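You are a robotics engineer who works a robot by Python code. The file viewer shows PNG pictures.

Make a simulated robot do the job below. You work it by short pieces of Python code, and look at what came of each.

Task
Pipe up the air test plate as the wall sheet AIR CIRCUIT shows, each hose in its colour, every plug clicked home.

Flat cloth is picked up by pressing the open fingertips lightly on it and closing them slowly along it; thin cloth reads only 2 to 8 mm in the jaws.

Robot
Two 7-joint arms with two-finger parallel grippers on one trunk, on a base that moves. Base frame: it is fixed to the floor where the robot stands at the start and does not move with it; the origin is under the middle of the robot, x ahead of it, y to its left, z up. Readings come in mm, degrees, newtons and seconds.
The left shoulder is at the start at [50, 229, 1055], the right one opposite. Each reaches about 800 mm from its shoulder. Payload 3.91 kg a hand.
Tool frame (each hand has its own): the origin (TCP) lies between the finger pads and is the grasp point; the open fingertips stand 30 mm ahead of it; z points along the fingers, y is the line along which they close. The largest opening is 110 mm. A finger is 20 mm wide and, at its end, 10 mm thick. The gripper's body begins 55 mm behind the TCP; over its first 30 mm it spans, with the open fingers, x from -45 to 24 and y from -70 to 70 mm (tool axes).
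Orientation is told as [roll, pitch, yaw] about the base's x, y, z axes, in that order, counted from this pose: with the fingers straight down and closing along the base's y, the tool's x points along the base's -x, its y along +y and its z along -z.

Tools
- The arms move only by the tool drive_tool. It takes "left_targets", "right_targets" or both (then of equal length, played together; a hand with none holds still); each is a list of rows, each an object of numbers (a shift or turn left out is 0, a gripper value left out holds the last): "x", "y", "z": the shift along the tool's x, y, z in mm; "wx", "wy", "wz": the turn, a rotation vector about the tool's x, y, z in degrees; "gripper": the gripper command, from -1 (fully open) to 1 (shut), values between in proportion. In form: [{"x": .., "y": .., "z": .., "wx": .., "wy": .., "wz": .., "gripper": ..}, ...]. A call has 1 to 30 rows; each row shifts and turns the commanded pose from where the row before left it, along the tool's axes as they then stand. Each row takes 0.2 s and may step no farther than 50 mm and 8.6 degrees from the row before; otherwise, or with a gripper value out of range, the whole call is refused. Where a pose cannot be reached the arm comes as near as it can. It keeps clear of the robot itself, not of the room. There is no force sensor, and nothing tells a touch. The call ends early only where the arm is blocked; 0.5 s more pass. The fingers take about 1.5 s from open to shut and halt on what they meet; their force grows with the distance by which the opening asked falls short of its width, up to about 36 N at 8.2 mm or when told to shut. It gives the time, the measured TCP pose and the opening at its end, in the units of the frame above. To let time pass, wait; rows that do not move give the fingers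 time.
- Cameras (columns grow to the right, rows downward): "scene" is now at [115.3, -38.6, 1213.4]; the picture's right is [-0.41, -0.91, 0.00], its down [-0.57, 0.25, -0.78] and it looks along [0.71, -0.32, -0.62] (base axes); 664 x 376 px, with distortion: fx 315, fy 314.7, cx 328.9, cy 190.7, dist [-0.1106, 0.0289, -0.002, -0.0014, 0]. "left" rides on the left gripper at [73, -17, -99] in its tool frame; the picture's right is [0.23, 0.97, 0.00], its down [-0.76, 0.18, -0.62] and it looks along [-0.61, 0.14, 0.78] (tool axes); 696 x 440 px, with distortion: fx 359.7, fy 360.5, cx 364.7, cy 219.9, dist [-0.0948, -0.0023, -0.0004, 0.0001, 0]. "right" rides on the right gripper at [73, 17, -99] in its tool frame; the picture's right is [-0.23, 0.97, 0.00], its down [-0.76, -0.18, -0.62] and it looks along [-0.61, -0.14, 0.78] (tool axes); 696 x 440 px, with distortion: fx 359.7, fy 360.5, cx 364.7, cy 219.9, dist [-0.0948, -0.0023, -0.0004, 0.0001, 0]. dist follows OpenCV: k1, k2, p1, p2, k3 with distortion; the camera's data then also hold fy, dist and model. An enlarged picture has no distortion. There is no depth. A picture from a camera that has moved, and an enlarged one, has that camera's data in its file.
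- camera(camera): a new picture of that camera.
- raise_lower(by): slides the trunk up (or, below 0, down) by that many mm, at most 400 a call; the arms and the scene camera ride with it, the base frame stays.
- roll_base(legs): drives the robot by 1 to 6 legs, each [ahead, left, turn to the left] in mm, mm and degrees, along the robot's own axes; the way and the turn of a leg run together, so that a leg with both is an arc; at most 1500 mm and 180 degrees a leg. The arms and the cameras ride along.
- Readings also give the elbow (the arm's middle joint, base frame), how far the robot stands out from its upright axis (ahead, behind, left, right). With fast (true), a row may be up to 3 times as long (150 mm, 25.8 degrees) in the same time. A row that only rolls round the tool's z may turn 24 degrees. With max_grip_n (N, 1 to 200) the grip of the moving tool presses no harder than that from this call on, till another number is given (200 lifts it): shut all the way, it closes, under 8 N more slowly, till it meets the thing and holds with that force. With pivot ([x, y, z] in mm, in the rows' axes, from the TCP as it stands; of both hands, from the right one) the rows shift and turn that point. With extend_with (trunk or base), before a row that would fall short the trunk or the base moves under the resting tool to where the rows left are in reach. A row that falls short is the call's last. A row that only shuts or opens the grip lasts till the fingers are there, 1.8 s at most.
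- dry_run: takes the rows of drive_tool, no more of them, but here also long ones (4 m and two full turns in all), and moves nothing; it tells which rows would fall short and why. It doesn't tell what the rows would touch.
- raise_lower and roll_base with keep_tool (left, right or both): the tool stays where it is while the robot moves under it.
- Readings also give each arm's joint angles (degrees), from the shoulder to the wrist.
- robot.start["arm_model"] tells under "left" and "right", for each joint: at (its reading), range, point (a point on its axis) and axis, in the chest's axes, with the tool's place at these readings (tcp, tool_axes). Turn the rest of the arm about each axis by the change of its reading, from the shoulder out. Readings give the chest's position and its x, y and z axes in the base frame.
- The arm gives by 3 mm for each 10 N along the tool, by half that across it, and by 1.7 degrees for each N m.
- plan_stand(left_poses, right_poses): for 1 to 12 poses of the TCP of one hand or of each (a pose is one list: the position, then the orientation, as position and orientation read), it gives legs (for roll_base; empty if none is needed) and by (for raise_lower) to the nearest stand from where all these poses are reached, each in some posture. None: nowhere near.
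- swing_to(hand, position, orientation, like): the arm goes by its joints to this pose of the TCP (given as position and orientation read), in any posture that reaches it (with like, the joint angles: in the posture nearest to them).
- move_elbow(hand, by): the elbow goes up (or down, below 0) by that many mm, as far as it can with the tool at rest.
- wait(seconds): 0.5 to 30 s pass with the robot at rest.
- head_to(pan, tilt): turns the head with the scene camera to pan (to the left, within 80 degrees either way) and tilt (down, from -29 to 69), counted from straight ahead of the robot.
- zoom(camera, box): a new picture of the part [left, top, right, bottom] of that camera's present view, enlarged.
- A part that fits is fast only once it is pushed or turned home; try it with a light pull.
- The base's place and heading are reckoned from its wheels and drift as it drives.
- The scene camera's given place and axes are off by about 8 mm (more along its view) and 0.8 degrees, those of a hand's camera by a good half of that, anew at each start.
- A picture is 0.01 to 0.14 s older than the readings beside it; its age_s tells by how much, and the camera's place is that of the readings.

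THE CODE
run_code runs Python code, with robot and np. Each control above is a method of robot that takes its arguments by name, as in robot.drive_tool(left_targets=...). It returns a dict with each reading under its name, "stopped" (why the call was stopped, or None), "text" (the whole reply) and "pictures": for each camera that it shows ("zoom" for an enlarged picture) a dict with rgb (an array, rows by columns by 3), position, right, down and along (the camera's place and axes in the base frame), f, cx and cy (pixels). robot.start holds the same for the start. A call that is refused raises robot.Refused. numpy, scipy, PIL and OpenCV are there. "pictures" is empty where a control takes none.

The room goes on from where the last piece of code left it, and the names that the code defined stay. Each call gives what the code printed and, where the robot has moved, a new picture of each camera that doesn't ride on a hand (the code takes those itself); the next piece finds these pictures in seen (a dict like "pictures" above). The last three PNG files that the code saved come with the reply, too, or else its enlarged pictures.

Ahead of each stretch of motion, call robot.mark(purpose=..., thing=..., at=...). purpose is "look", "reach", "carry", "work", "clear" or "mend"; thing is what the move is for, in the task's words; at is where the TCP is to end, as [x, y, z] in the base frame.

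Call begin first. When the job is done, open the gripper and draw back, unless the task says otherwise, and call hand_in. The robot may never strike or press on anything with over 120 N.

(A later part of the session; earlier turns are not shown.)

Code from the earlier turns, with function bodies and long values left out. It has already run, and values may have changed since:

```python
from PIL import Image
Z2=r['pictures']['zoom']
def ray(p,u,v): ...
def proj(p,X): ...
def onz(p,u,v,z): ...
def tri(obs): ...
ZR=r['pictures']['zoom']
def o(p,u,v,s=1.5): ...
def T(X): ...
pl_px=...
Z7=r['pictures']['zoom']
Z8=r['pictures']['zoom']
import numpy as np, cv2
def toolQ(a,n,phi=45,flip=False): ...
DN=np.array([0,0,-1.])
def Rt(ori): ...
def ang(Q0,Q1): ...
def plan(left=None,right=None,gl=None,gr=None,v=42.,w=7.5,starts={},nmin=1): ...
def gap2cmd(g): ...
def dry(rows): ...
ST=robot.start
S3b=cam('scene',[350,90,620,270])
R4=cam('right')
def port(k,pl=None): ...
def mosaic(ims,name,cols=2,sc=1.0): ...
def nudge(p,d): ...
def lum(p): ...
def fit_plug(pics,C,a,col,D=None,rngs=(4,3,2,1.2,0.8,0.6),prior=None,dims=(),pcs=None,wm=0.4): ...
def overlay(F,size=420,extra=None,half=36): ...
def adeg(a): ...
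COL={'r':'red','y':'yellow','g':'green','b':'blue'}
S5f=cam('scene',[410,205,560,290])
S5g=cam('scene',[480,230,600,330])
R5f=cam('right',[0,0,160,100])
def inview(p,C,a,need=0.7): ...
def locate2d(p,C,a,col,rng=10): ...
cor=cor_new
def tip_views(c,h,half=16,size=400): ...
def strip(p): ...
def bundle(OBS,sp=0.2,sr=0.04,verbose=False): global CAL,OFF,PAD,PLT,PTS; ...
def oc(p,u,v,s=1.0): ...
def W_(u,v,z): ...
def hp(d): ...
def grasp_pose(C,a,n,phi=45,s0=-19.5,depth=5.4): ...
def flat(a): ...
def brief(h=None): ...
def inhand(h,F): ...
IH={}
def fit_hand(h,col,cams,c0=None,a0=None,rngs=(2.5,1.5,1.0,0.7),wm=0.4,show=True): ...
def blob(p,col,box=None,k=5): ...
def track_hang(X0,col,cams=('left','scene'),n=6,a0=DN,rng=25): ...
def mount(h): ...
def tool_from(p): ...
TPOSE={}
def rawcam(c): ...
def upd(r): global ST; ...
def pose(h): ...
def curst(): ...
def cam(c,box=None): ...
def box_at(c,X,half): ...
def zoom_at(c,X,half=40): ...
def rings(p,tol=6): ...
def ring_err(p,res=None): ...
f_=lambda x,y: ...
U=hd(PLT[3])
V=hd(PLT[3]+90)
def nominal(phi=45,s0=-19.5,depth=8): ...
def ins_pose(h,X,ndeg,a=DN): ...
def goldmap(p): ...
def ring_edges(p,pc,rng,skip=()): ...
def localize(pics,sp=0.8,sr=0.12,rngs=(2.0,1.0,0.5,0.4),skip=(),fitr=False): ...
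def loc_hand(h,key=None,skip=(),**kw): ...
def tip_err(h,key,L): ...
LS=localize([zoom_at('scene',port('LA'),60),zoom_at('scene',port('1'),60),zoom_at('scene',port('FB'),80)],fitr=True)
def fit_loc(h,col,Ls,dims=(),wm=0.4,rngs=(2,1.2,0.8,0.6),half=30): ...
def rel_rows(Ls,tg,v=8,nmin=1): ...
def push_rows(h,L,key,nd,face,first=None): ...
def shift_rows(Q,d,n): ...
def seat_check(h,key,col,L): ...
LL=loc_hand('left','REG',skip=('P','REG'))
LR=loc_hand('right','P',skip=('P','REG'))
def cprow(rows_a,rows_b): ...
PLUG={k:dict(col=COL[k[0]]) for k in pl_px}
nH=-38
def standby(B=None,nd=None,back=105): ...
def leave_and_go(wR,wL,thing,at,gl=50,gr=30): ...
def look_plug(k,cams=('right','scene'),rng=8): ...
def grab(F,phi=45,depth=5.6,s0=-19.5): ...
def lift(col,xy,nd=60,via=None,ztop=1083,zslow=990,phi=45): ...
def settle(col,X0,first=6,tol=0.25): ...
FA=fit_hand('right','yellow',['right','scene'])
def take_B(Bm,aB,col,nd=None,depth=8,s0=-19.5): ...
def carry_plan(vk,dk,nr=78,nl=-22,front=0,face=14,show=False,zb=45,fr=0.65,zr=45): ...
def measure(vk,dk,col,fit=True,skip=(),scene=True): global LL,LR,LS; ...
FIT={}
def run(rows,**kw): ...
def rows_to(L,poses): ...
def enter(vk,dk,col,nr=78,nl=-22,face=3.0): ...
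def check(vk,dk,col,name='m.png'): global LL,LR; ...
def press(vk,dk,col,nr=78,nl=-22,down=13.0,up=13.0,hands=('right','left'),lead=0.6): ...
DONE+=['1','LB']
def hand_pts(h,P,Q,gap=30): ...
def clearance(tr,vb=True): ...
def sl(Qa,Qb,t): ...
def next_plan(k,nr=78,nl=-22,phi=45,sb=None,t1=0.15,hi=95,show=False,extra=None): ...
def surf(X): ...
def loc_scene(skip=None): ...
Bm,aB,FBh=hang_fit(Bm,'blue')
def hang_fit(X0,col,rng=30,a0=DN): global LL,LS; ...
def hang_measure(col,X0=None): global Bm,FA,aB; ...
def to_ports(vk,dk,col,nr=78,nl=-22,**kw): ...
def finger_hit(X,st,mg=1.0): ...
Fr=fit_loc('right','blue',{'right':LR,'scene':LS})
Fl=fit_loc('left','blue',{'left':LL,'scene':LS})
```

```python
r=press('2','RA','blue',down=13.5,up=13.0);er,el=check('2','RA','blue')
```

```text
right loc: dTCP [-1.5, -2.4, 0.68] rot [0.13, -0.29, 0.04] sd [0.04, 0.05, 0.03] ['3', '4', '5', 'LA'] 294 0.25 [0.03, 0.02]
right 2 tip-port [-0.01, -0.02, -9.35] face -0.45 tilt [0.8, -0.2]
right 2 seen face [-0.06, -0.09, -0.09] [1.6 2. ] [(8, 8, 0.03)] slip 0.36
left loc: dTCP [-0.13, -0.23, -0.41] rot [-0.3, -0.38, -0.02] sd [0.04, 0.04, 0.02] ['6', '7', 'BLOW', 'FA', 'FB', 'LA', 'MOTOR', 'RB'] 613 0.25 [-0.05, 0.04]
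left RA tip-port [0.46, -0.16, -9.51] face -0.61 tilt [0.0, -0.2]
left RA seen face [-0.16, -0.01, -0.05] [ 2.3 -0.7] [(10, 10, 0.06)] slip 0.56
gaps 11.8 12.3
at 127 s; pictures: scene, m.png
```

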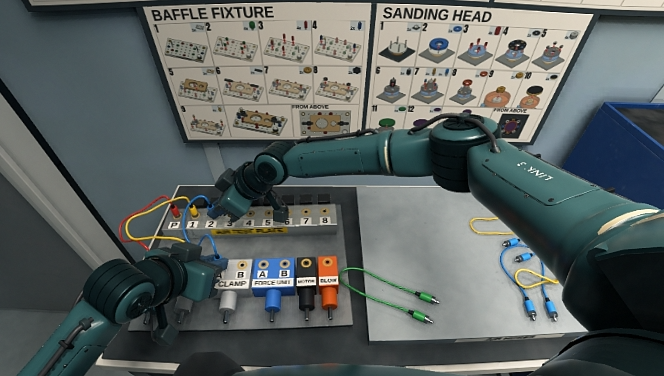

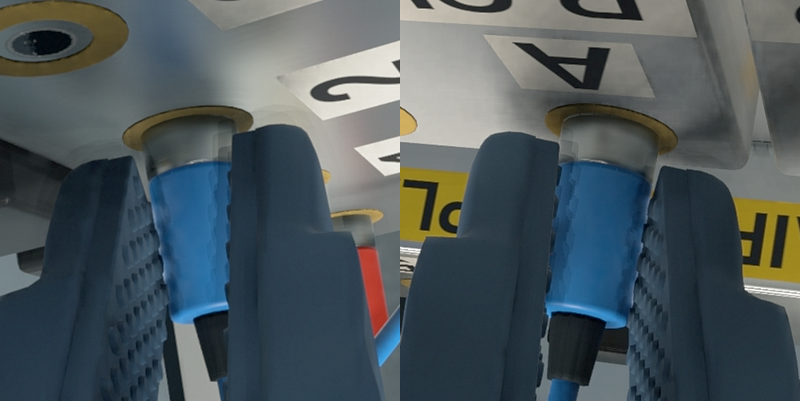

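```python
DONE+=['2','RA']
def ortho(p,ur,vr,z=762,res=3.0,pc=None,grid=True):
    pc=pc or cor(p);us=np.arange(ur[1],ur[0],-1/res);vs=np.arange(vr[1],vr[0],-1/res);UU,VV=np.meshgrid(us,vs,indexing='ij')
    X=UU[...,None]*U+VV[...,None]*V+np.array([0,0,z]);uv=proj(pc,X.reshape(-1,3)).reshape(*UU.shape,2).astype(np.float32)
    im=cv2.remap(p['rgb'].astype(np.uint8),uv[...,0],uv[...,1],cv2.INTER_CUBIC)
    if grid:
        for u in range(int(np.ceil(ur[0]/50)*50),int(ur[1]),50): y=int((ur[1]-u)*res);cv2.line(im,(0,y),(12,y),(255,255,255));cv2.putText(im,str(u),(14,y+4),0,.4,(255,255,255))
        for v in range(int(np.ceil(vr[0]/50)*50),int(vr[1]),50): x=int((vr[1]-v)*res);cv2.line(im,(x,0),(x,12),(255,255,255));cv2.putText(im,str(v),(x-14,24),0,.4,(255,255,255))
    return im
mosaic([ortho(p,(520,830),(-420,-90),res=2.0) for p in (ZR,S3b)],'m.png')
for k in ('b2a','b2b','g2a','g2b','y3a','y3b'):
    p,a_,b_=pl_px[k];A=onz(cor(p),*o(p,*a_)[1:],766);B=onz(cor(p),*o(p,*b_)[1:],766);a=(A-B)/np.linalg.norm(A-B);C=(B+a*35.6) if k[:2]=='y3' else A-a*8
    ps=[q for q in (Z2,ZR,S3b,S5f,S5g,R5f,R4) if inview(q,C,a,0.6)];obs=[];use=[]
    for q in ps:
        C1,s=locate2d(q,C,a,COL[k[0]],10)
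        if s>0.65: obs.append((cor(q),*proj(cor(q),C1-17*a)[0]));use.append(q)
    X,e=tri(obs);F=fit_plug(use,X+17*a,a,COL[k[0]],rngs=(2.5,1.5,1.0),wm=0.1);PLUG[k].update(C=F['C'],a=F['a'])
    print(k,T(F['C']-17*F['a']),adeg(F['a']),e,F['q'])
```

```text
b2a [ 716.8 -176.7  765.2] [101.7  -2.2] [0.4, 0.7, 0.7, 0.3, 0.1, 0.3] [(37, 49, 0.58), (42, 49, 0.91), (49, 49, 0.79), (38, 49, 0.12), (39, 49, 0.21), (36, 49, 0.24)]
b2b [ 677.8 -186.1  764.8] [102.7  -3.4] [0.3, 0.6, 0.6, 0.1, 0.3, 0.1] [(49, 49, 0.46), (49, 49, 0.65), (49, 49, 0.79), (49, 49, 0.14), (49, 49, 0.24), (49, 49, 0.27)]
g2a [ 608.2 -257.5  766.9] [70.2 -0.5] [0.5, 0.1, 0.7, 0.4] [(49, 49, 0.36), (49, 49, 0.37), (49, 49, 0.82), (43, 43, 0.43)]
g2b [ 571.6 -243.5  766.9] [69.7 -0.8] [0.2, 0.2, 0.6, 0.5] [(49, 49, 0.42), (49, 49, 0.36), (49, 49, 0.57), (49, 49, 0.39)]
y3a [ 667.2 -239.6  765.3] [-1.5 -3.1] [0.7, 0.7, 0.5, 0.2, 0.3] [(42, 42, 0.42), (42, 42, 0.47), (42, 42, 0.61), (42, 42, 0.14), (42, 42, 0.19)]
y3b [ 668.1 -279.1  765.4] [-1.7 -3.4] [0.1, 0.7, 0.9, 1.0, 1.6] [(42, 42, 0.38), (37, 37, 0.52), (42, 42, 0.57), (42, 42, 0.2), (42, 42, 0.74)]
at 127 s; pictures: m.png
```

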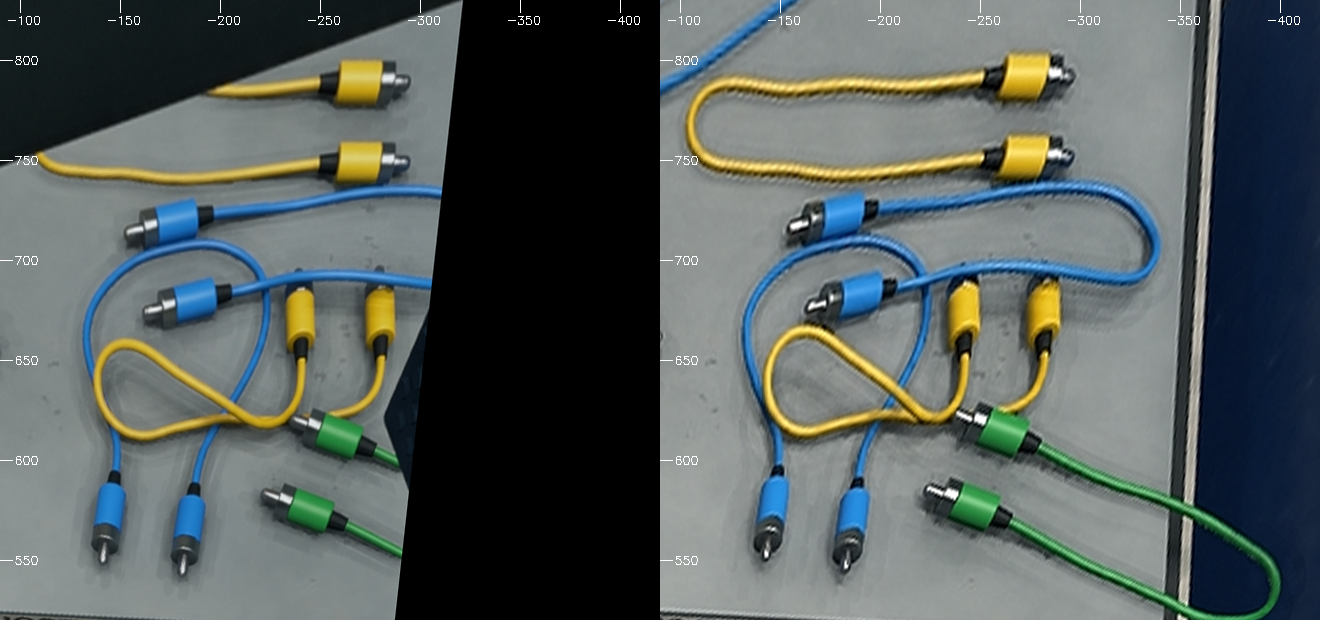

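```python
d=PLUG['b2b'];Xc=d['C']-17*d['a'];Xc[2]=765.0;d['a']=flat(d['a']);d['C']=Xc+17*d['a']
wR,wL,Pg=next_plan('b2b')
p=zoom_at('scene',W_(760,-410,980),110);pc=cor(p);im=p['rgb'].copy()
for u in range(500,950,50):
    x,y=proj(pc,W_(u,-396-0.06*(u-476),981))[0];cv2.drawMarker(im,(int(x),int(y)),(255,255,0),cv2.MARKER_CROSS,8)
Image.fromarray(im).save('m.png')
```

```text
27 rows: every row is in reach
left {'tips_z': (6, 0), 'wall': (299, 0), 'cab': (537, 26), 'body_z': (57, 0), 'cam_z': (88, 0), 'wrist_z': (190, 0)}
right {'tips_z': (7, 0), 'wall': (119, 4), 'cab': (34, 26), 'body_z': (46, 0), 'cam_z': (34, 0), 'wrist_z': (135, 0)}
hands (60, 0)
[(8, 60, [436.0, -224.0, 963.0]), (23, 90, [442.0, -258.0, 1029.0]), (21, 120, [477.0, -266.0, 1095.0])]
at 127 s; pictures: scene, m.png
```

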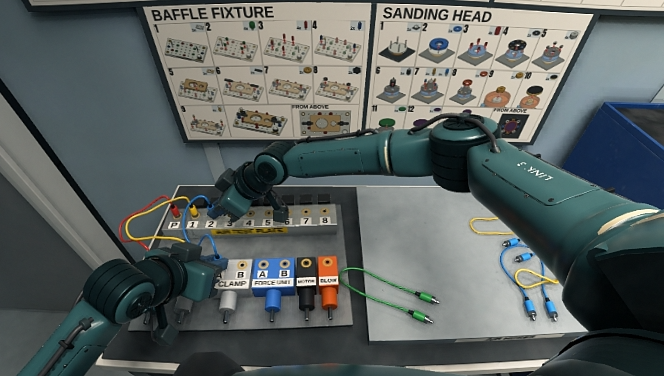

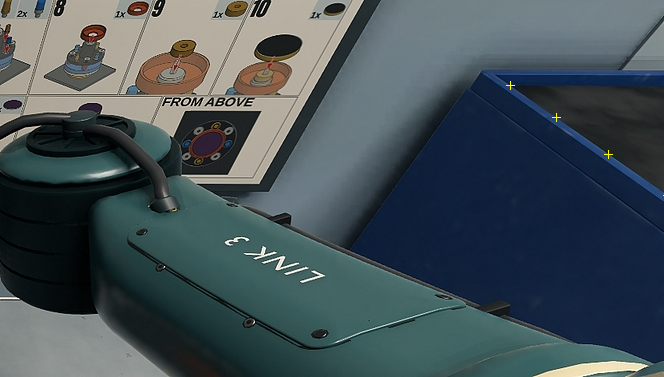

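```python
Z7['cam']='scene';Z7['pre']=True
def plane(pc,a,b):
    o1,d1=ray(pc,*a);_,d2=ray(pc,*b);n=np.cross(d1,d2);return o1,n/np.linalg.norm(n)
o1,n1=plane(cor(Z7),(578/1.5,272/1.5),(757/1.5,411/1.5))
o3,n3=plane(cor(Z8),(108/1.5,331/1.5),(236/1.5,500/1.5))
for uv in((484,72),(570,132),(660,197)):
    o2,d2=ray(pc,*uv);print(T(o2+d2*((o1-o2)@n1)/(d2@n1)),T(o2+d2*((o3-o2)@n3)/(d2@n3)))
```

```text
[1005.9 -512.2  936.1] [ 953.2 -451.5  964.7]
[ 891.5 -496.2  941.2] [ 853.5 -444.3  965.9]
[ 804.8 -497.3  937.3] [ 772.  -443.8  963. ]
at 127 s; pictures: none, as the robot has not moved
```

```python
r=leave_and_go(wR,wL,'blue hose plug',Pg)
F=look_plug('b2b');p=zoom_at('scene',(port('2')+port('LB'))/2+[0,0,30],110)
mosaic(overlay(F,half=50)+[p['rgb']],'m.png')
```

```text
left T [600.6 186.6 844.2] ori [0.4, -45.4, -58.1] gap 49.6 q [23.8, 3.7, -67.1, 112.7, 11.3, -73.5, 18.4] elb [339.3 497.9 857.7]
right T [ 681.5 -205.2  819.7] ori [0.4, 45.4, -96.9] gap 29.9 q [73.4, 92.1, -114.9, 67.3, 150.9, -78.9, 47.1] elb [ 477.  -268.3 1131.4]
t 133.7 chest [305.4, 124.7, 1140.5]
[(array([-0.1,  1.3,  0.1]), 0.92), (array([ 0. ,  0.7, -0. ]), 0.9)]
b2b hand view [ 673.6 -168.3  765. ] was [ 674.  -169.6  765. ] [103.7  -0.1] [(36, 36, 0.11)]
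at 134 s; pictures: scene, m.png
```

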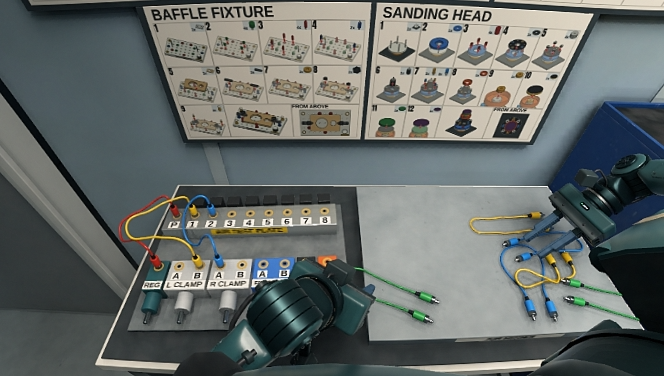

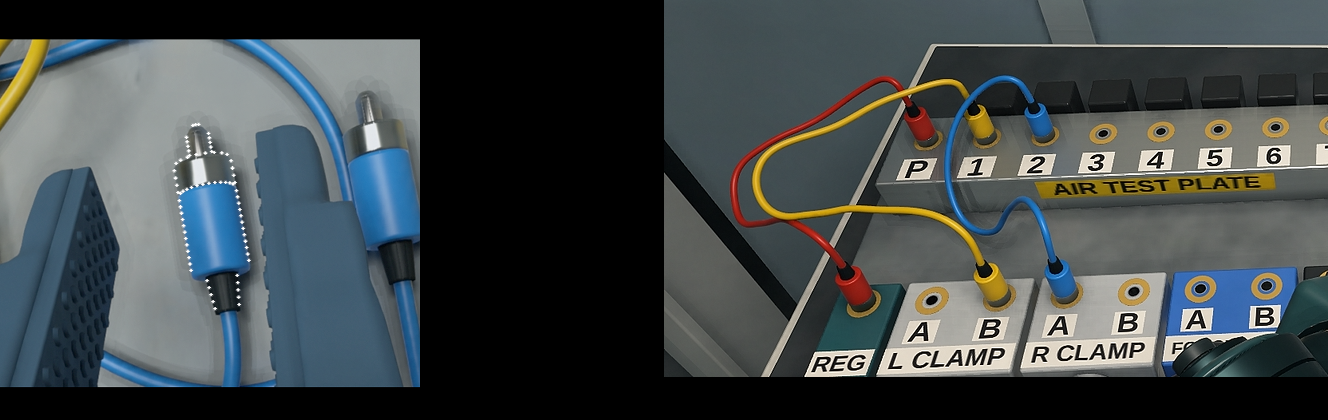

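```python
def grab(F,phi=45,depth=6.4,s0=-19.5,gap=None):
    C=F['C'].copy();a=F['a']
    Pg,Qg=grasp_pose(C,a,DN,phi,s0,depth);rows,tr=plan(right=[(Pg,Qg)],v=12,gr=None if gap is None else gap2cmd(gap));rows['right_targets'].append({'gripper':1})
    robot.mark(purpose='reach',thing=F['col']+' hose plug',at=Pg.tolist())
    r=run(rows);P,Q=pose('right');print('gap',ST['right_finger_gap'],'err',T(P-Pg));IH['right']=nominal(phi,s0,depth-1);return r
def shaped_rows(Q,d):
    m=max(5,int(np.ceil(np.linalg.norm(d)/45)));w=np.convolve(np.ones(5),np.ones(m));w/=w.sum();v=Q.T@d
    return [dict(x=float(v[0]*k),y=float(v[1]*k),z=float(v[2]*k)) for k in w]
def lift2(col,xy0,xy=(680,55),nd=60,ztop=1083,zslow=985,phi=45,up=60,via=None,go=True):
    P,Q=pose('right');Qi=toolQ(DN,hp(nd),phi)
    w=[(P+[0,0,up],Q,28)]+(via or [])+[(W_(*xy0,zslow),Qi,36),(W_(*xy0,ztop),Qi,13)]
    rows,tr=plan(right=w,w=8.0);rows['right_targets']+=shaped_rows(Qi,W_(*xy,0)-W_(*xy0,0));d=dry(rows);clearance(tr)
    if 'every row is in reach' not in d['text'] or not go: return None
    robot.mark(purpose='carry',thing=col+' hose',at=W_(*xy,ztop).tolist())
    n=len(tr['right'])
    if len(rows['right_targets'])>30 and n<=30:
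        r=run({'right_targets':rows['right_targets'][:n]});r=run({'right_targets':rows['right_targets'][n:]})
    else: r=run(rows)
    brief('right');return r
r=grab(F,gap=24)
if 11<ST['right_finger_gap']<14:
    r=lift2('blue',(690,-205),up=90,go=False)
```

```text
gap 12.2 err [1.  0.8 0.1]
Traceback (most recent call last):
  File "code73", line 23, in <module>
    r=lift2('blue',(690,-205),up=90,go=False)
  File "code73", line 13, in lift2
    rows,tr=plan(right=w,w=8.0);rows['right_targets']+=shaped_rows(Qi,W_(*xy,0)-W_(*xy0,0));d=dry(rows);clearance(tr)
                                                                                              ~~~^^^^^^
KeyError: 'wx'
at 135 s; pictures: scene
```

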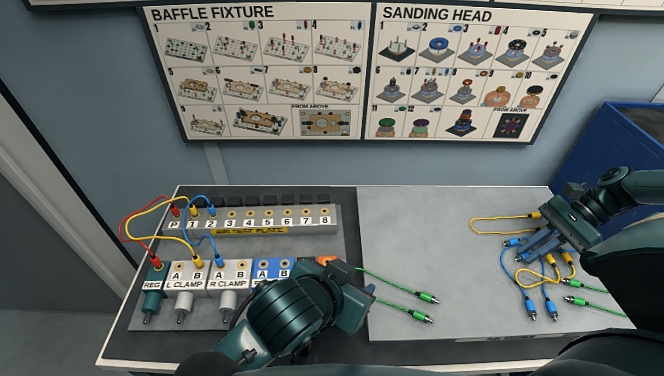

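```python
def shaped_rows(Q,d):
    m=max(5,int(np.ceil(np.linalg.norm(d)/45)));w=np.convolve(np.ones(5),np.ones(m));w/=w.sum();v=Q.T@d
    return [dict(x=float(v[0]*k),y=float(v[1]*k),z=float(v[2]*k),wx=0.,wy=0.,wz=0.) for k in w]
r=lift2('blue',(690,-205),up=90,go=False)
```

```text
42 rows: every row is in reach
right {'tips_z': (12, 0), 'wall': (181, 5), 'cab': (37, 2), 'body_z': (47, 0), 'cam_z': (161, 0), 'wrist_z': (142, 0)}
at 135 s; pictures: scene
```

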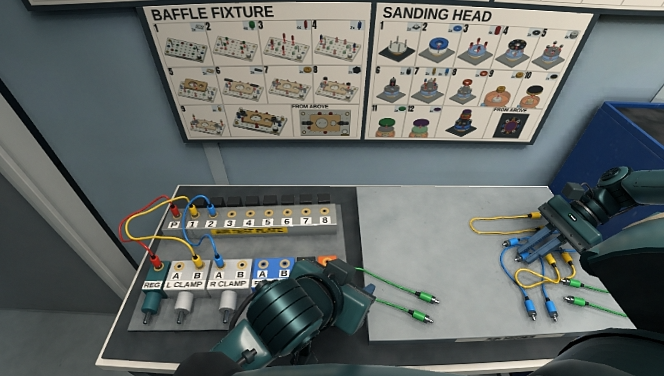

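```python
def lift2(col,xy0,xy=(680,55),nd=60,ztop=1083,zslow=985,phi=45,up=55,via=None,go=True):
    P,Q=pose('right');Qi=toolQ(DN,hp(nd),phi)
    w=[(P+[0,0,up],sl(Q,Qi,0.03),28)]+(via or [])+[(W_(*xy0,zslow),sl(Q,Qi,0.9),36),(W_(*xy0,ztop),Qi,15)]
    rows,tr=plan(right=w,w=8.0);rows['right_targets']+=shaped_rows(Qi,W_(*xy,0)-W_(*xy0,0));d=dry(rows);clearance(tr)
    if 'every row is in reach' not in d['text'] or not go: return None
    robot.mark(purpose='carry',thing=col+' hose',at=W_(*xy,ztop).tolist())
    n=len(tr['right'])
    if len(rows['right_targets'])>30 and n<=30:
        r=run({'right_targets':rows['right_targets'][:n]});r=run({'right_targets':rows['right_targets'][n:]})
    else: r=run(rows)
    brief('right');return r
r=lift2('blue',(690,-205))
if r: hang_measure('blue')
```

```text
37 rows: every row is in reach
right {'tips_z': (11, 0), 'wall': (182, 3), 'cab': (37, 0), 'body_z': (46, 0), 'cam_z': (161, 0), 'wrist_z': (143, 0)}
right T [ 680.9   56.  1083.5] ori [-0.1, -44.8, 40.1] gap 12.3 q [99.7, 102.5, -80.4, 135.5, 107.1, -60.1, -6.5] elb [ 427.7 -282.2 1138.6]
t 143.7 chest [306.2, 124.9, 1141.4]
t 149.8 moved 0.0 0.67
scene [-0.37, -0.13, 0.03, 0.0, -0.01, -0.02] ['3', '4', '5', '6', '7', '8', 'FA', 'FB', 'LA', 'RB'] 0.15
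left loc: dTCP [0.61, 1.04, -1.31] rot [0.08, -0.01, -0.01] sd [0.19, 0.21, 0.16] ['BLOW', 'FB', 'MOTOR'] 256 0.4 [-0.03, 0.01]
B [738.2  72.1 808.1] tri [737.4  72.5 810.1] [1.8 5.9] [0.67, 0.73] [0.4, 0.4] [(36, 36, 0.07), (42, 42, 0.05)]
in hand C [7.93, 0.32, 37.81] phi 46.8 side 0.6 s0 -18.4 depth 6.6 q [(9, 9, 0.06), (6, 12, 0.11)] sd [0.08, 0.07, 0.06, 0.3, 0.29]
at 150 s; pictures: scene, m.png
```

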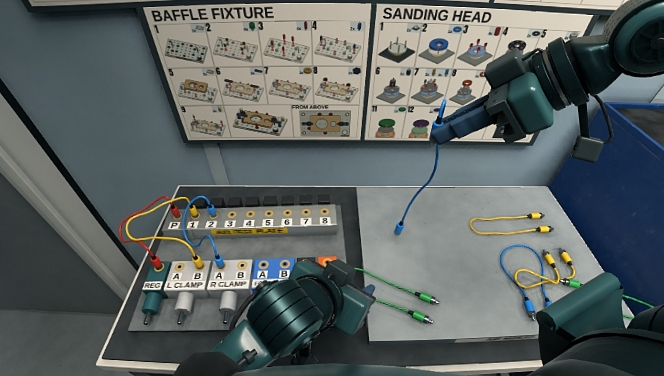

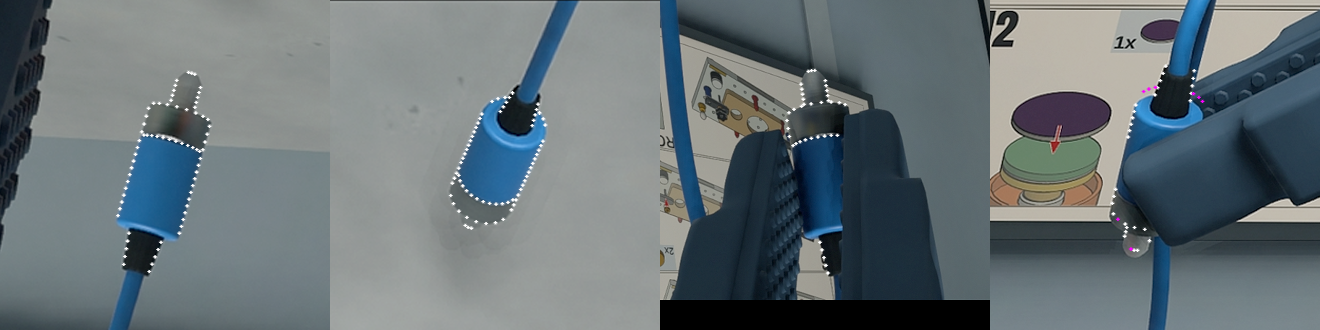

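```python
def take_B(Bm,aB,col,nd=None,depth=8,s0=-19.5):
    n=hp(nH if nd is None else nd);Pg,Qg=grasp_pose(Bm+17*aB,aB,n,45,s0,depth)
    rows,tr=plan(left=[(Pg-n*35,Qg,30),(Pg,Qg,14)]);d=dry(rows)
    if 'every row is in reach' not in d['text']: return False
    rows['left_targets'].append({'gripper':1})
    robot.mark(purpose='reach',thing='free plug of the %s hose'%col,at=Pg.tolist())
    r=run(rows);print('gap',ST['left_finger_gap'],'err',T(pose('left')[0]-Pg),ST['left_joint angles']);IH['left']=nominal(45,s0,depth);return 11<ST['left_finger_gap']<14
IH['right']=nominal(46,-19,5.8)
if take_B(Bm,aB,'blue',nd=-42):
    rows,hr,ok=carry_plan('3','LA',78,-13,front=45,face=14.5,show=True,fr=0.85,zr=130,zb=55)
```

```text
9 rows: every row is in reach
gap 12.5 err [-0.3 -0.7  0.8] [50.4, -18.3, -81.3, 68.1, 25.6, -55.7, 24.0]
19 rows: every row is in reach
[ 696.2   86.8 1047. ] [725.5  72.9 799.1] 250
[ 704.3  110.2 1040.1] [699.1  72.9 813.1] 230
[ 714.5  139.5 1031.5] [666.3  72.9 830.4] 217
[ 724.7  168.8 1022.8] [640.9  81.4 843.4] 216
[ 734.8  198.  1014.2] [635.  111.9 844.8] 215
[ 745.   227.3 1005.6] [635.4 149.4 842.6] 211
[755.1 256.5 997. ] [635.8 187.  840.3] 209
[765.2 285.7 988.4] [636.1 224.6 838. ] 207
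[775.4 314.9 979.8] [636.4 262.3 835.7] 207
[785.4 343.8 970.9] [636.7 299.9 833.4] 207
[793.3 366.4 954.6] [637.  337.5 831.1] 201
[798.3 380.1 927.6] [637.3 375.2 828.8] 189
[802.6 391.4 898. ] [637.5 412.9 826.5] 181
[806.8 402.7 868.3] [637.7 450.6 824.2] 181
[810.4 412.5 841. ] [640.5 484.2 821.5] 185
[812.  416.6 822.7] [656.6 496.7 817.2] 175
[812.  416.7 810.7] [676.6 496.7 810.6] 157
[812.  416.7 801.3] [683.  496.7 801.8] 152
[812.  416.7 796.6] [683.  496.7 796.3] 152
plug distance [250, 230, 217, 216, 215, 211, 209, 207, 207, 207, 201, 189, 181, 181, 185, 175, 157, 152, 152]
at 154 s; pictures: scene
```

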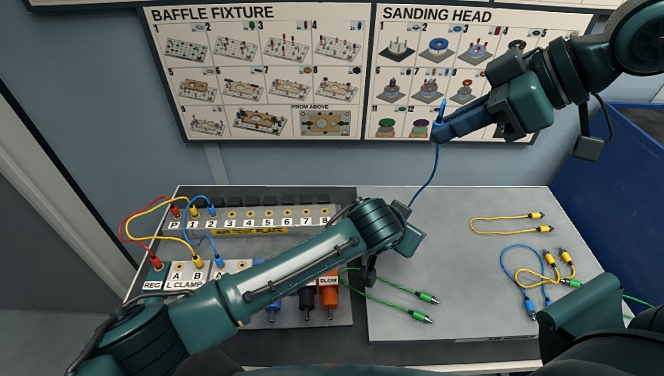

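```python
def sync(wR,wL,vs,w=7.5):
    oR,oL=[],[];pR,pL=pose('right'),pose('left')
    for a,b,v in zip(wR,wL,vs):
        dR=np.linalg.norm(a[0]-pR[0]);dL=np.linalg.norm(b[0]-pL[0]);t=max(dR/v,dL/v,ang(pR[1],a[1])/w,ang(pL[1],b[1])/w)
        oR.append((a[0],a[1],max(dR,1e-3)/t));oL.append((b[0],b[1],max(dL,1e-3)/t));pR,pL=a,b
    return oR,oL
def carry2(vk,dk,nr=78,nl=-22,front=45,face=14.5,show=False,zA=1000,zB=832):
    PR_,QR_=pose('right');PL_,QL_=pose('left');hr=ins_pose('right',port(vk)+[0,0,face],nr);hl=ins_pose('left',port(dk)+[0,0,face],nl)
    A0=T(PR_+QR_@IH['right'][0]);B0=T(PL_+QL_@IH['left'][0]);A=T(port(vk));B=T(port(dk))
    R_=lambda u,v,z,t:(W_(u,v,z)-sl(QR_,hr[1],t)@IH['right'][0],sl(QR_,hr[1],t));L_=lambda u,v,z,t:(W_(u,v,z)-sl(QL_,hl[1],t)@IH['left'][0],sl(QL_,hl[1],t))
    wR=[R_(A0[0]+5,A0[1]+35,A0[2]-3,0.1),R_(A[0]-30,A[1]-25,zA,1),R_(A[0],A[1],890,1),R_(A[0],A[1],A[2]+face+18,1),hr]
    wL=[L_(min(B0[0],B[0]-front),B0[1]+15,zB+8,0.1),L_(B[0]-front,B[1],zB,1),L_(B[0]-5,B[1],B[2]+face+18,1),L_(B[0],B[1],B[2]+face+7,1),hl]
    wR,wL=sync(wR,wL,[34,40,38,34,14]);rows,tr=plan(right=wR,left=wL);d=dry(rows);clearance(tr);ds=[]
    for (a_,qa),(b_,qb) in zip(tr['right'],tr['left']):
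        A=a_+qa@IH['right'][0];B=b_+qb@IH['left'][0];ds.append(round(np.linalg.norm(A-B)))
        if show: print(T(A),T(B),ds[-1])
    print('plug distance',ds);return rows,hr,('every row is in reach' in d['text']) and max(ds[3:])<262
def to_ports2(vk,dk,col,nr=78,nl=-22,**kw):
    rows,hr,ok=carry2(vk,dk,nr,nl,**kw)
    if ok:
        robot.mark(purpose='carry',thing='%s hose to ports %s and %s'%(col,vk,dk),at=hr[0].tolist());r=run(rows);brief()
        ims=measure(vk,dk,col,skip=tuple(DONE));mosaic(ims,'m.png',cols=3)
    else: print('NOT RUN')
to_ports2('3','LA','blue',78,-13,zA=985)
```

```text
22 rows: every row is in reach
left {'tips_z': (20, 21), 'wall': (230, 0), 'cab': (437, 0), 'body_z': (70, 21), 'cam_z': (83, 0), 'wrist_z': (158, 0)}
right {'tips_z': (19, 21), 'wall': (119, 21), 'cab': (308, 0), 'body_z': (58, 21), 'cam_z': (46, 21), 'wrist_z': (147, 21)}
hands (84, 0)
plug distance [255, 241, 227, 218, 214, 211, 210, 209, 210, 212, 215, 219, 224, 230, 226, 206, 184, 168, 157, 153, 152, 152]
left T [662.8 500.5 829.8] ori [0.1, -45.0, -33.0] gap 12.5 q [41.0, 46.9, -64.5, 113.1, 32.4, -51.0, 34.4] elb [289.5 709.5 973.8]
right T [804.8 394.4 826.4] ori [0.5, -45.7, 57.8] gap 12.3 q [70.5, 27.2, -92.4, 75.8, 87.0, -30.0, -15.0] elb [ 661.9   -8.2 1043. ]
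t 158.4 chest [306.6, 123.1, 1138.6]
right loc: dTCP [-0.39, -1.58, 0.45] rot [-0.1, 0.03, -0.02] sd [0.08, 0.09, 0.05] ['3', '4', '5', 'LA'] 378 0.23 [0.02, 0.02]
left loc: dTCP [-0.66, 0.66, 0.68] rot [-0.03, 0.0, 0.02] sd [0.11, 0.06, 0.06] ['3', '4', 'FA', 'FB', 'LA', 'MOTOR', 'RB'] 443 0.29 [-0.01, 0.02]
scene [-0.44, -0.01, -0.21, -0.01, -0.02, -0.03] 9
right in hand C [7.25, 0.06, 39.34] phi 46.7 side 0.4 s0 -19.0 depth 5.0 q [(9, 9, 0.07), (16, 23, 0.07), (12, 12, 0.2)] sd [0.06, 0.05, 0.04, 0.26, 0.23] {}
   change [-0.44, 0.06, 0.32]
left in hand C [10.83, -0.12, 38.65] phi 45.3 side -0.1 s0 -20.9 depth 8.5 q [(24, 24, 0.11), (10, 10, 0.08), (6, 6, 0.22)] sd [0.03, 0.07, 0.04, 0.23, 0.21] {}
   change [1.38, -0.12, 0.51]
right 3 tip-port [-3.22, -1.79, 3.09] face 11.99 tilt [-0.4, -0.2]
left LA tip-port [-1.11, 0.08, 6.04] face 14.94 tilt [-0.0, 0.2]
at 158 s; pictures: scene, m.png
```

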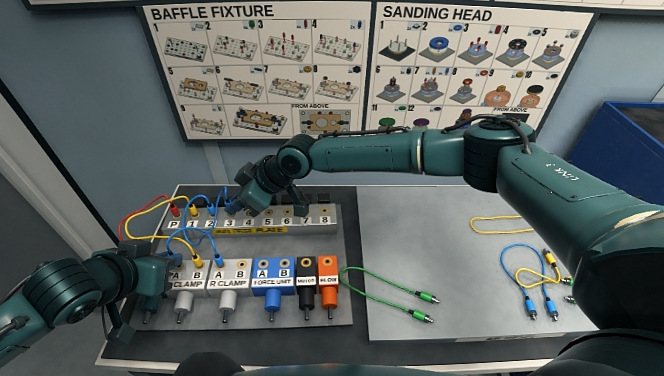

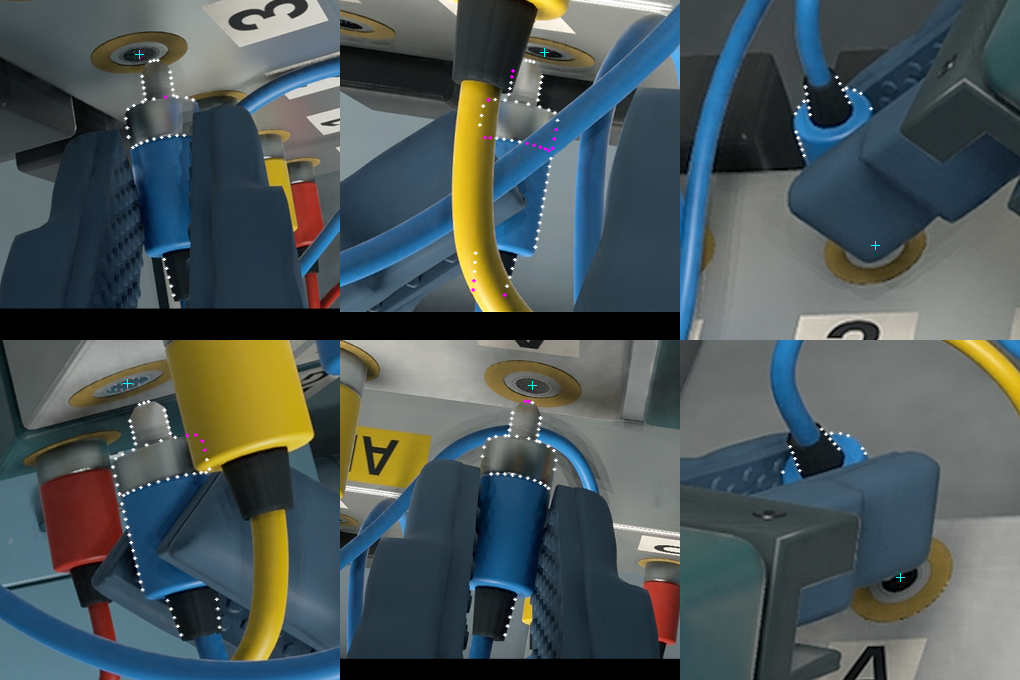

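```python
for h in FIT: IH[h]=FIT[h]['ih']
r=enter('3','LA','blue',78,-13);er,el=check('3','LA','blue')
```

```text
right loc: dTCP [-0.77, -1.15, 0.48] rot [-0.02, 0.12, 0.0] sd [0.1, 0.12, 0.05] ['4', '5'] 245 0.26 [0.01, 0.0]
right 3 tip-port [0.14, 0.29, -2.42] face 6.48 tilt [-0.4, 0.4]
right 3 seen face [0.04, -0.11, 6.79] [-0.3  1.6] [(9, 9, 0.03)] slip 0.31
left loc: dTCP [-1.19, 1.4, 0.05] rot [-0.09, 0.09, -0.09] sd [0.19, 0.27, 0.14] ['4', 'FA', 'FB', 'RB'] 204 0.22 [-0.13, 0.05]
left LA tip-port [0.16, 0.03, -2.84] face 6.06 tilt [0.1, -0.3]
left LA seen face [-0.16, 0.11, 6.48] [ 2.1 -0.3] [(10, 10, 0.07)] slip 0.41
gaps 12.2 12.5
at 160 s; pictures: scene, m.png
```

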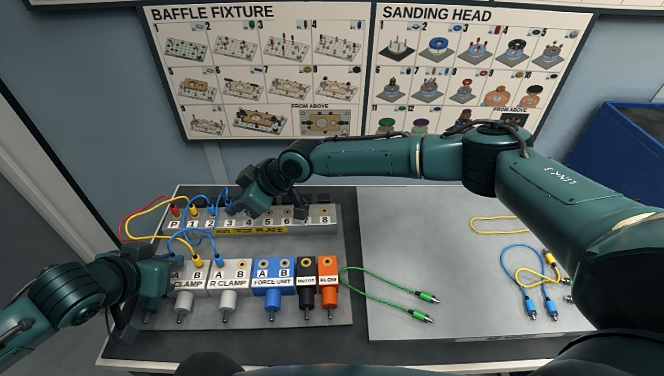

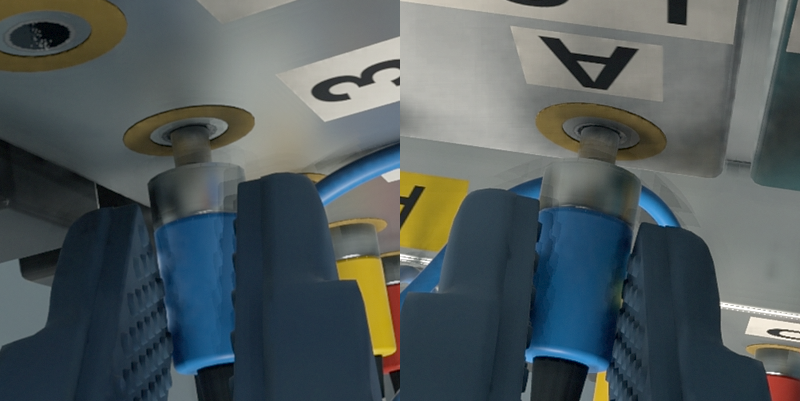

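```python
r=press('3','LA','blue',78,-13,down=13.5,up=13.0);er,el=check('3','LA','blue')
```

```text
right loc: dTCP [-1.33, -1.58, 0.06] rot [0.18, 0.05, -0.12] sd [0.05, 0.06, 0.03] ['4', '5', '6'] 238 0.3 [0.02, 0.01]
right 3 tip-port [0.04, 0.18, -9.43] face -0.53 tilt [-0.7, 0.0]
right 3 seen face [-0.31, -0.36, 0.57] [-0.7  5.6] [(9, 9, 0.1)] slip 1.1
left loc: dTCP [0.27, 0.61, 0.53] rot [-0.2, -0.03, 0.01] sd [0.41, 0.59, 0.24] ['FA', 'FB', 'RB'] 177 0.23 [-0.17, 0.03]
left LA tip-port [-0.02, 0.16, -9.49] face -0.59 tilt [-0.4, -0.3]
left LA seen face [-0.03, 0.11, -0.42] [ 0.5 -0.7] [(10, 10, 0.07)] slip 0.17
gaps 12.2 12.5
at 162 s; pictures: scene, m.png
```

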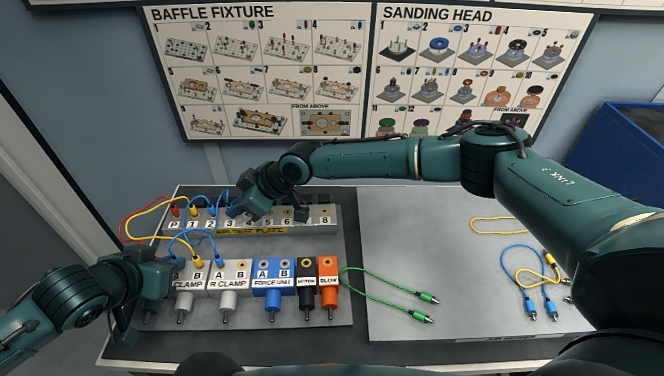

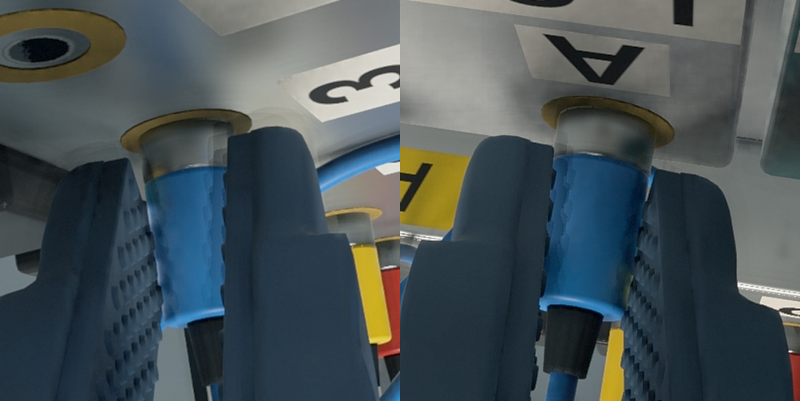

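```python
def collar_view(h,k,L,half=13):
    p=zoom_at(h,port(k)+[0,0,4]-L['x'][:3],half);return p,(255*(p['rgb']/255.)**0.6).astype(np.uint8)
pa,ia=collar_view('right','3',LR);pb,ib=collar_view('left','LA',LL);pc_,ic=collar_view('left','3',LL);pd,id_=collar_view('left','LB',LL)
mosaic([ia,ib,ic,id_],'m.png')
```

```text
at 162 s; pictures: m.png
```

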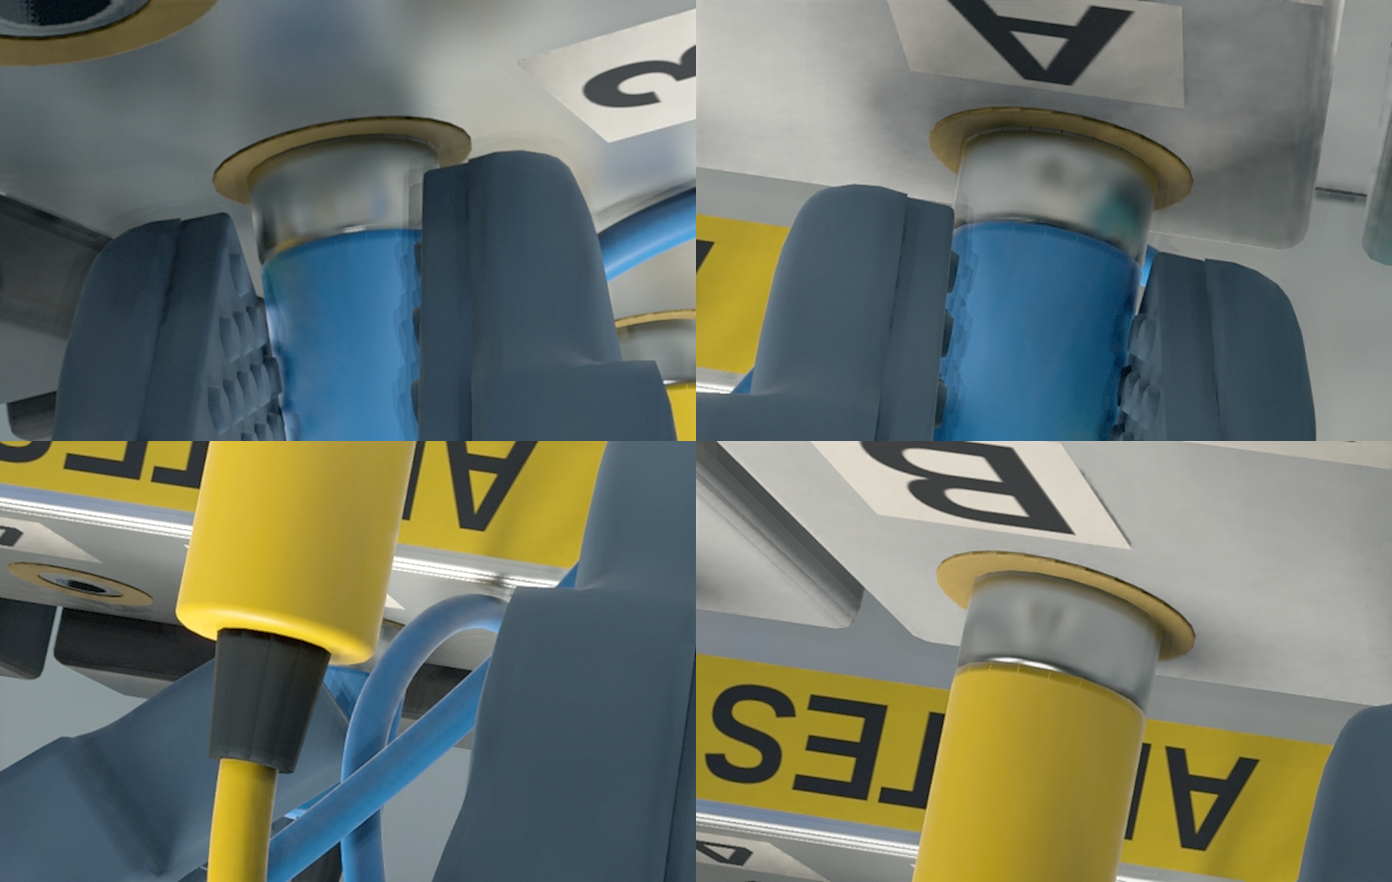

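```python
DONE+=['3','LA']
wR,wL,Pg=next_plan('y2a',78,-13)
rows,tr=plan(right=wR,left=wL)
for (b_,qb) in tr['left'][:12]: print(T(b_+qb@[0,0,30]),end=' ')
```

```text
21 rows: every row is in reach
left {'tips_z': (7, 0), 'wall': (308, 0), 'cab': (537, 20), 'body_z': (57, 0), 'cam_z': (87, 0), 'wrist_z': (221, 0)}
right {'tips_z': (6, 0), 'wall': (107, 20), 'cab': (133, 20), 'body_z': (45, 0), 'cam_z': (32, 0), 'wrist_z': (133, 0)}
hands (109, 0)
[(15, 60, [495.0, -186.0, 945.0]), (22, 90, [526.0, -223.0, 1028.0]), (27, 120, [573.0, -212.0, 1111.0])]
[679.5 497.2 795.8] [670.1 499.4 798.6] [658.2 500.4 803.6] [646.4 497.5 811.9] [634.9 490.4 823.2] [626.5 477.1 833. ] [621.7 460.  837.9] [620.5 439.4 837.8] [620.4 417.6 836.2] [620.2 395.8 834.6] [620.1 374.  833.1] [620.  352.2 831.5]
at 162 s; pictures: scene
```

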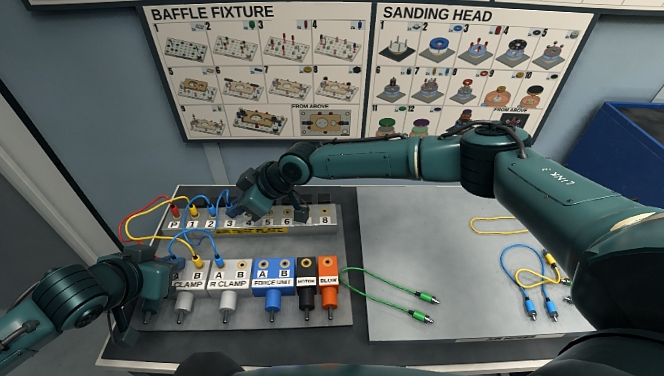

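```python
r=leave_and_go(wR,wL,'yellow hose plug',Pg)
F=look_plug('y2a');p=zoom_at('scene',(port('3')+port('LB'))/2+[0,0,30],110)
mosaic(overlay(F,half=50)+[p['rgb']],'m.png')
```

```text
left T [601.7 186.2 843.8] ori [0.1, -45.3, -58.2] gap 49.7 q [39.8, 8.5, -80.6, 112.3, 17.0, -68.8, 35.6] elb [397.8 544.4 909.8]
right T [ 785.1 -252.9  822.4] ori [-0.3, 44.8, 70.5] gap 30.4 q [81.5, 75.9, -114.8, 85.7, 52.0, -84.2, -47.1] elb [ 554.2 -226.3 1123. ]
t 167.6 chest [305.8, 124.4, 1142.8]
[(array([ 0.4, -0.1,  0.1]), 0.93), (array([0., 0., 0.]), 0.89)]
y2a hand view [ 786.3 -285.5  765.4] was [ 786.2 -285.4  765.4] [-90.2  -0.1] [(36, 36, 0.09)]
at 168 s; pictures: scene, m.png
```

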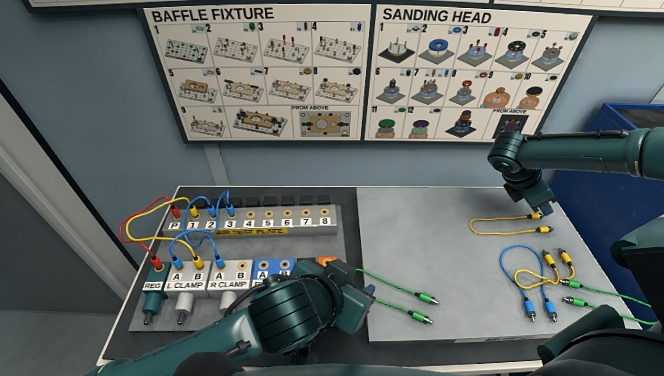

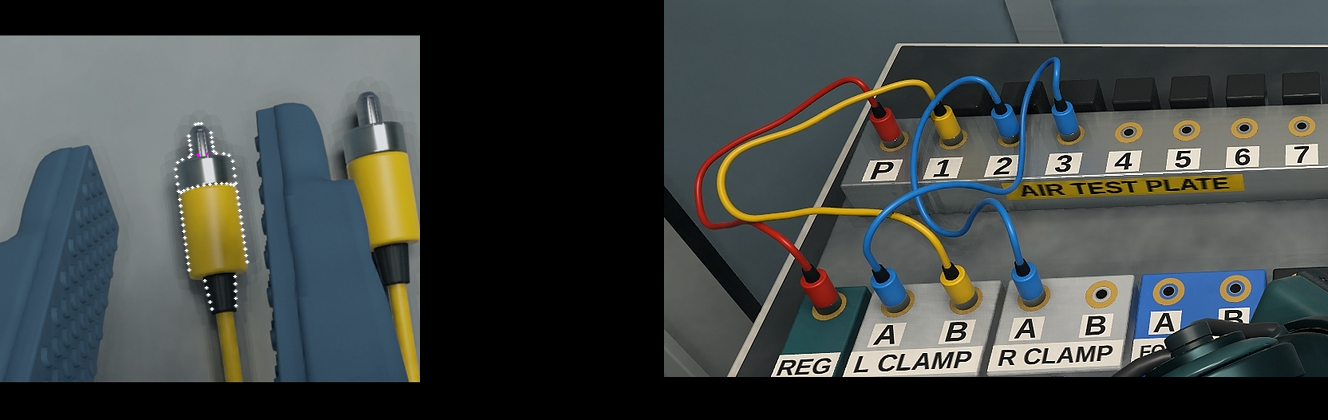

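```python
r=grab(F)
if 11<ST['right_finger_gap']<14:
    r=lift2('yellow',(745,-230),xy=(678,70))
    if r: hang_measure('yellow',W_(700,120,815))
```

```text
gap 12.1 err [ 1.2 -0.1 -1.3]
32 rows: every row is in reach
right {'tips_z': (10, 0), 'wall': (105, 1), 'cab': (53, 13), 'body_z': (46, 0), 'cam_z': (160, 0), 'wrist_z': (143, 0)}
right T [ 677.4   71.4 1083.7] ori [0.4, -45.1, 40.0] gap 12.1 q [112.0, 99.9, -90.8, 136.5, 104.7, -61.8, -1.9] elb [ 443.7 -281.8 1125.5]
t 176.6 chest [306.6, 123.4, 1138.0]
t 182.7 moved 18.59 0.74
t 187.3 moved 15.99 0.87
t 191.8 moved 12.88 0.89
t 196.4 moved 0.0 0.88
scene [-0.29, -0.1, 0.02, -0.0, 0.0, -0.02] ['4', '5', '6', '7', '8', 'FA', 'FB', 'RB'] 0.18
left loc: dTCP [0.01, 1.17, -0.42] rot [0.02, 0.01, 0.01] sd [0.2, 0.2, 0.15] ['BLOW', 'FB', 'MOTOR'] 251 0.38 [-0.04, 0.0]
B [686.5 124.9 813.7] tri [686.1 125.4 813.7] [-1.3 -4.1] [0.88, 0.8] [0.2, 0.2] [(36, 36, 0.07), (42, 42, 0.07)]
in hand C [9.52, 0.21, 37.71] phi 45.6 side 0.1 s0 -19.3 depth 8.2 q [(9, 9, 0.03), (9, 9, 0.1)] sd [0.08, 0.06, 0.05, 0.26, 0.28]
at 196 s; pictures: scene, m.png
```

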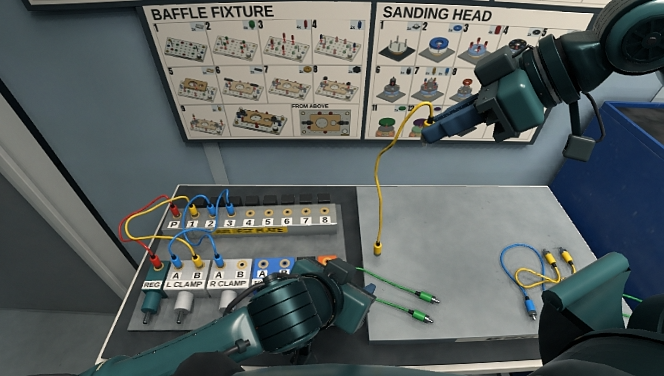

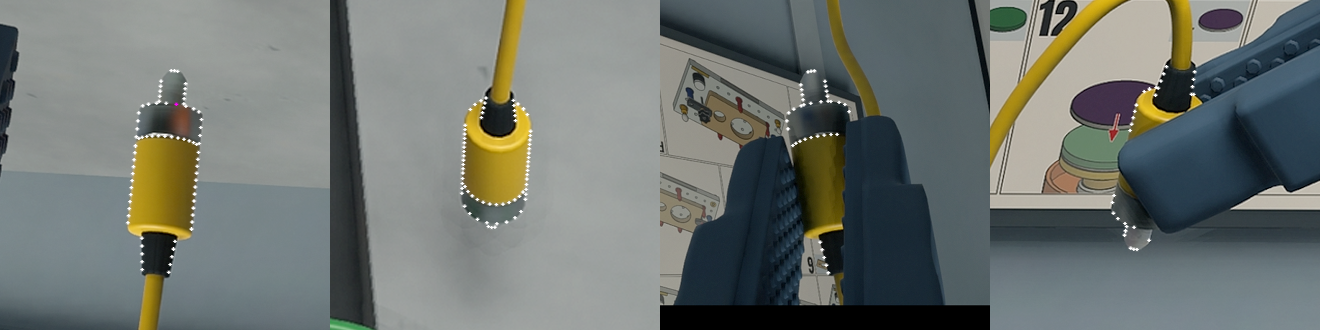

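```python
def carry2(vk,dk,nr=78,nl=-22,front=45,face=14.5,show=False,zA=985,zB=832):
    PR_,QR_=pose('right');PL_,QL_=pose('left');hr=ins_pose('right',port(vk)+[0,0,face],nr);hl=ins_pose('left',port(dk)+[0,0,face],nl)
    A0=T(PR_+QR_@IH['right'][0]);B0=T(PL_+QL_@IH['left'][0]);A=T(port(vk));B=T(port(dk))
    R_=lambda u,v,z,t:(W_(u,v,z)-sl(QR_,hr[1],t)@IH['right'][0],sl(QR_,hr[1],t));L_=lambda u,v,z,t:(W_(u,v,z)-sl(QL_,hl[1],t)@IH['left'][0],sl(QL_,hl[1],t))
    wR=[R_(A0[0]+5,A0[1]+20,A0[2]-3,0.1),R_(A[0]-25,min(A[1]-25,B[1]+10),zA,0.8),R_(A[0],A[1],880,1),R_(A[0],A[1],A[2]+face+18,1),hr]
    wL=[L_(min(B0[0],B[0]-front),B0[1]+15,zB+8,0.1),L_(B[0]-front,B[1],zB,1),L_(B[0]-min(front,5),B[1],B[2]+face+18,1),L_(B[0],B[1],B[2]+face+7,1),hl]
    wR,wL=sync(wR,wL,[34,40,40,36,14]);rows,tr=plan(right=wR,left=wL);d=dry(rows);clearance(tr);ds=[]
    for (a_,qa),(b_,qb) in zip(tr['right'],tr['left']):
        A=a_+qa@IH['right'][0];B=b_+qb@IH['left'][0];ds.append(round(np.linalg.norm(A-B)))
        if show: print(T(A),T(B),ds[-1])
    print('plug distance',ds);return rows,hr,('every row is in reach' in d['text']) and max(ds[3:])<262
IH['right']=nominal(45.6,-19.5,7.2)
if take_B(Bm,aB,'yellow'): to_ports2('4','FB','yellow',88,-25,front=0)
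```

```text
6 rows: every row is in reach
gap 12.2 err [ 1.2 -0.8 -0.5] [42.9, -2.7, -77.9, 91.7, 22.9, -58.4, 32.0]
16 rows: every row is in reach
left {'tips_z': (20, 15), 'wall': (273, 0), 'cab': (501, 0), 'body_z': (70, 15), 'cam_z': (100, 15), 'wrist_z': (186, 0)}
right {'tips_z': (20, 15), 'wall': (109, 12), 'cab': (322, 0), 'body_z': (59, 15), 'cam_z': (47, 15), 'wrist_z': (149, 15)}
hands (54, 15)
plug distance [243, 220, 203, 196, 191, 187, 185, 184, 176, 167, 163, 161, 156, 152, 152, 152]
left T [663.7 306.6 831.3] ori [-0.5, -44.7, -44.6] gap 12.2 q [41.2, 20.8, -72.2, 109.9, 21.3, -63.3, 36.4] elb [371.1 605.4 922. ]
right T [813.2 352.6 828.9] ori [0.0, -45.5, 67.9] gap 12.1 q [72.6, 31.9, -95.2, 73.7, 111.2, -33.5, -44.7] elb [ 662.5  -29.7 1056.3]
t 202.4 chest [305.6, 123.6, 1141.7]
right loc: dTCP [-1.1, -0.52, 1.49] rot [0.01, 0.03, 0.06] sd [0.04, 0.08, 0.04] ['4', '5', '6', 'RB'] 351 0.18 [0.05, 0.01]
left loc: dTCP [0.19, -0.51, -0.45] rot [0.09, -0.02, 0.15] sd [0.04, 0.03, 0.02] ['5', 'BLOW', 'FA', 'FB', 'MOTOR', 'RB'] 723 0.38 [-0.05, 0.07]
scene [-0.23, -0.02, -0.03, 0.0, 0.0, -0.03] 7
right in hand C [8.71, -0.06, 39.53] phi 45.5 side 0.1 s0 -20.0 depth 6.3 q [(9, 9, 0.05), (9, 14, 0.08), (10, 10, 0.16)] sd [0.08, 0.04, 0.04, 0.24, 0.23] {}
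   change [-0.26, -0.06, 1.03]
left in hand C [10.26, -0.06, 37.78] phi 45.4 side -0.3 s0 -19.9 depth 8.7 q [(0, 0, None), (10, 10, 0.04), (8, 8, 0.18)] sd [0.17, 0.13, 0.08, 0.7, 0.25] {}
   change [0.81, -0.06, -0.35]
right 4 tip-port [0.85, -3.66, 5.97] face 14.87 tilt [0.0, -0.3]
left FB tip-port [-1.01, 0.65, 6.39] face 15.29 tilt [-0.3, -0.1]
at 202 s; pictures: scene, m.png
```

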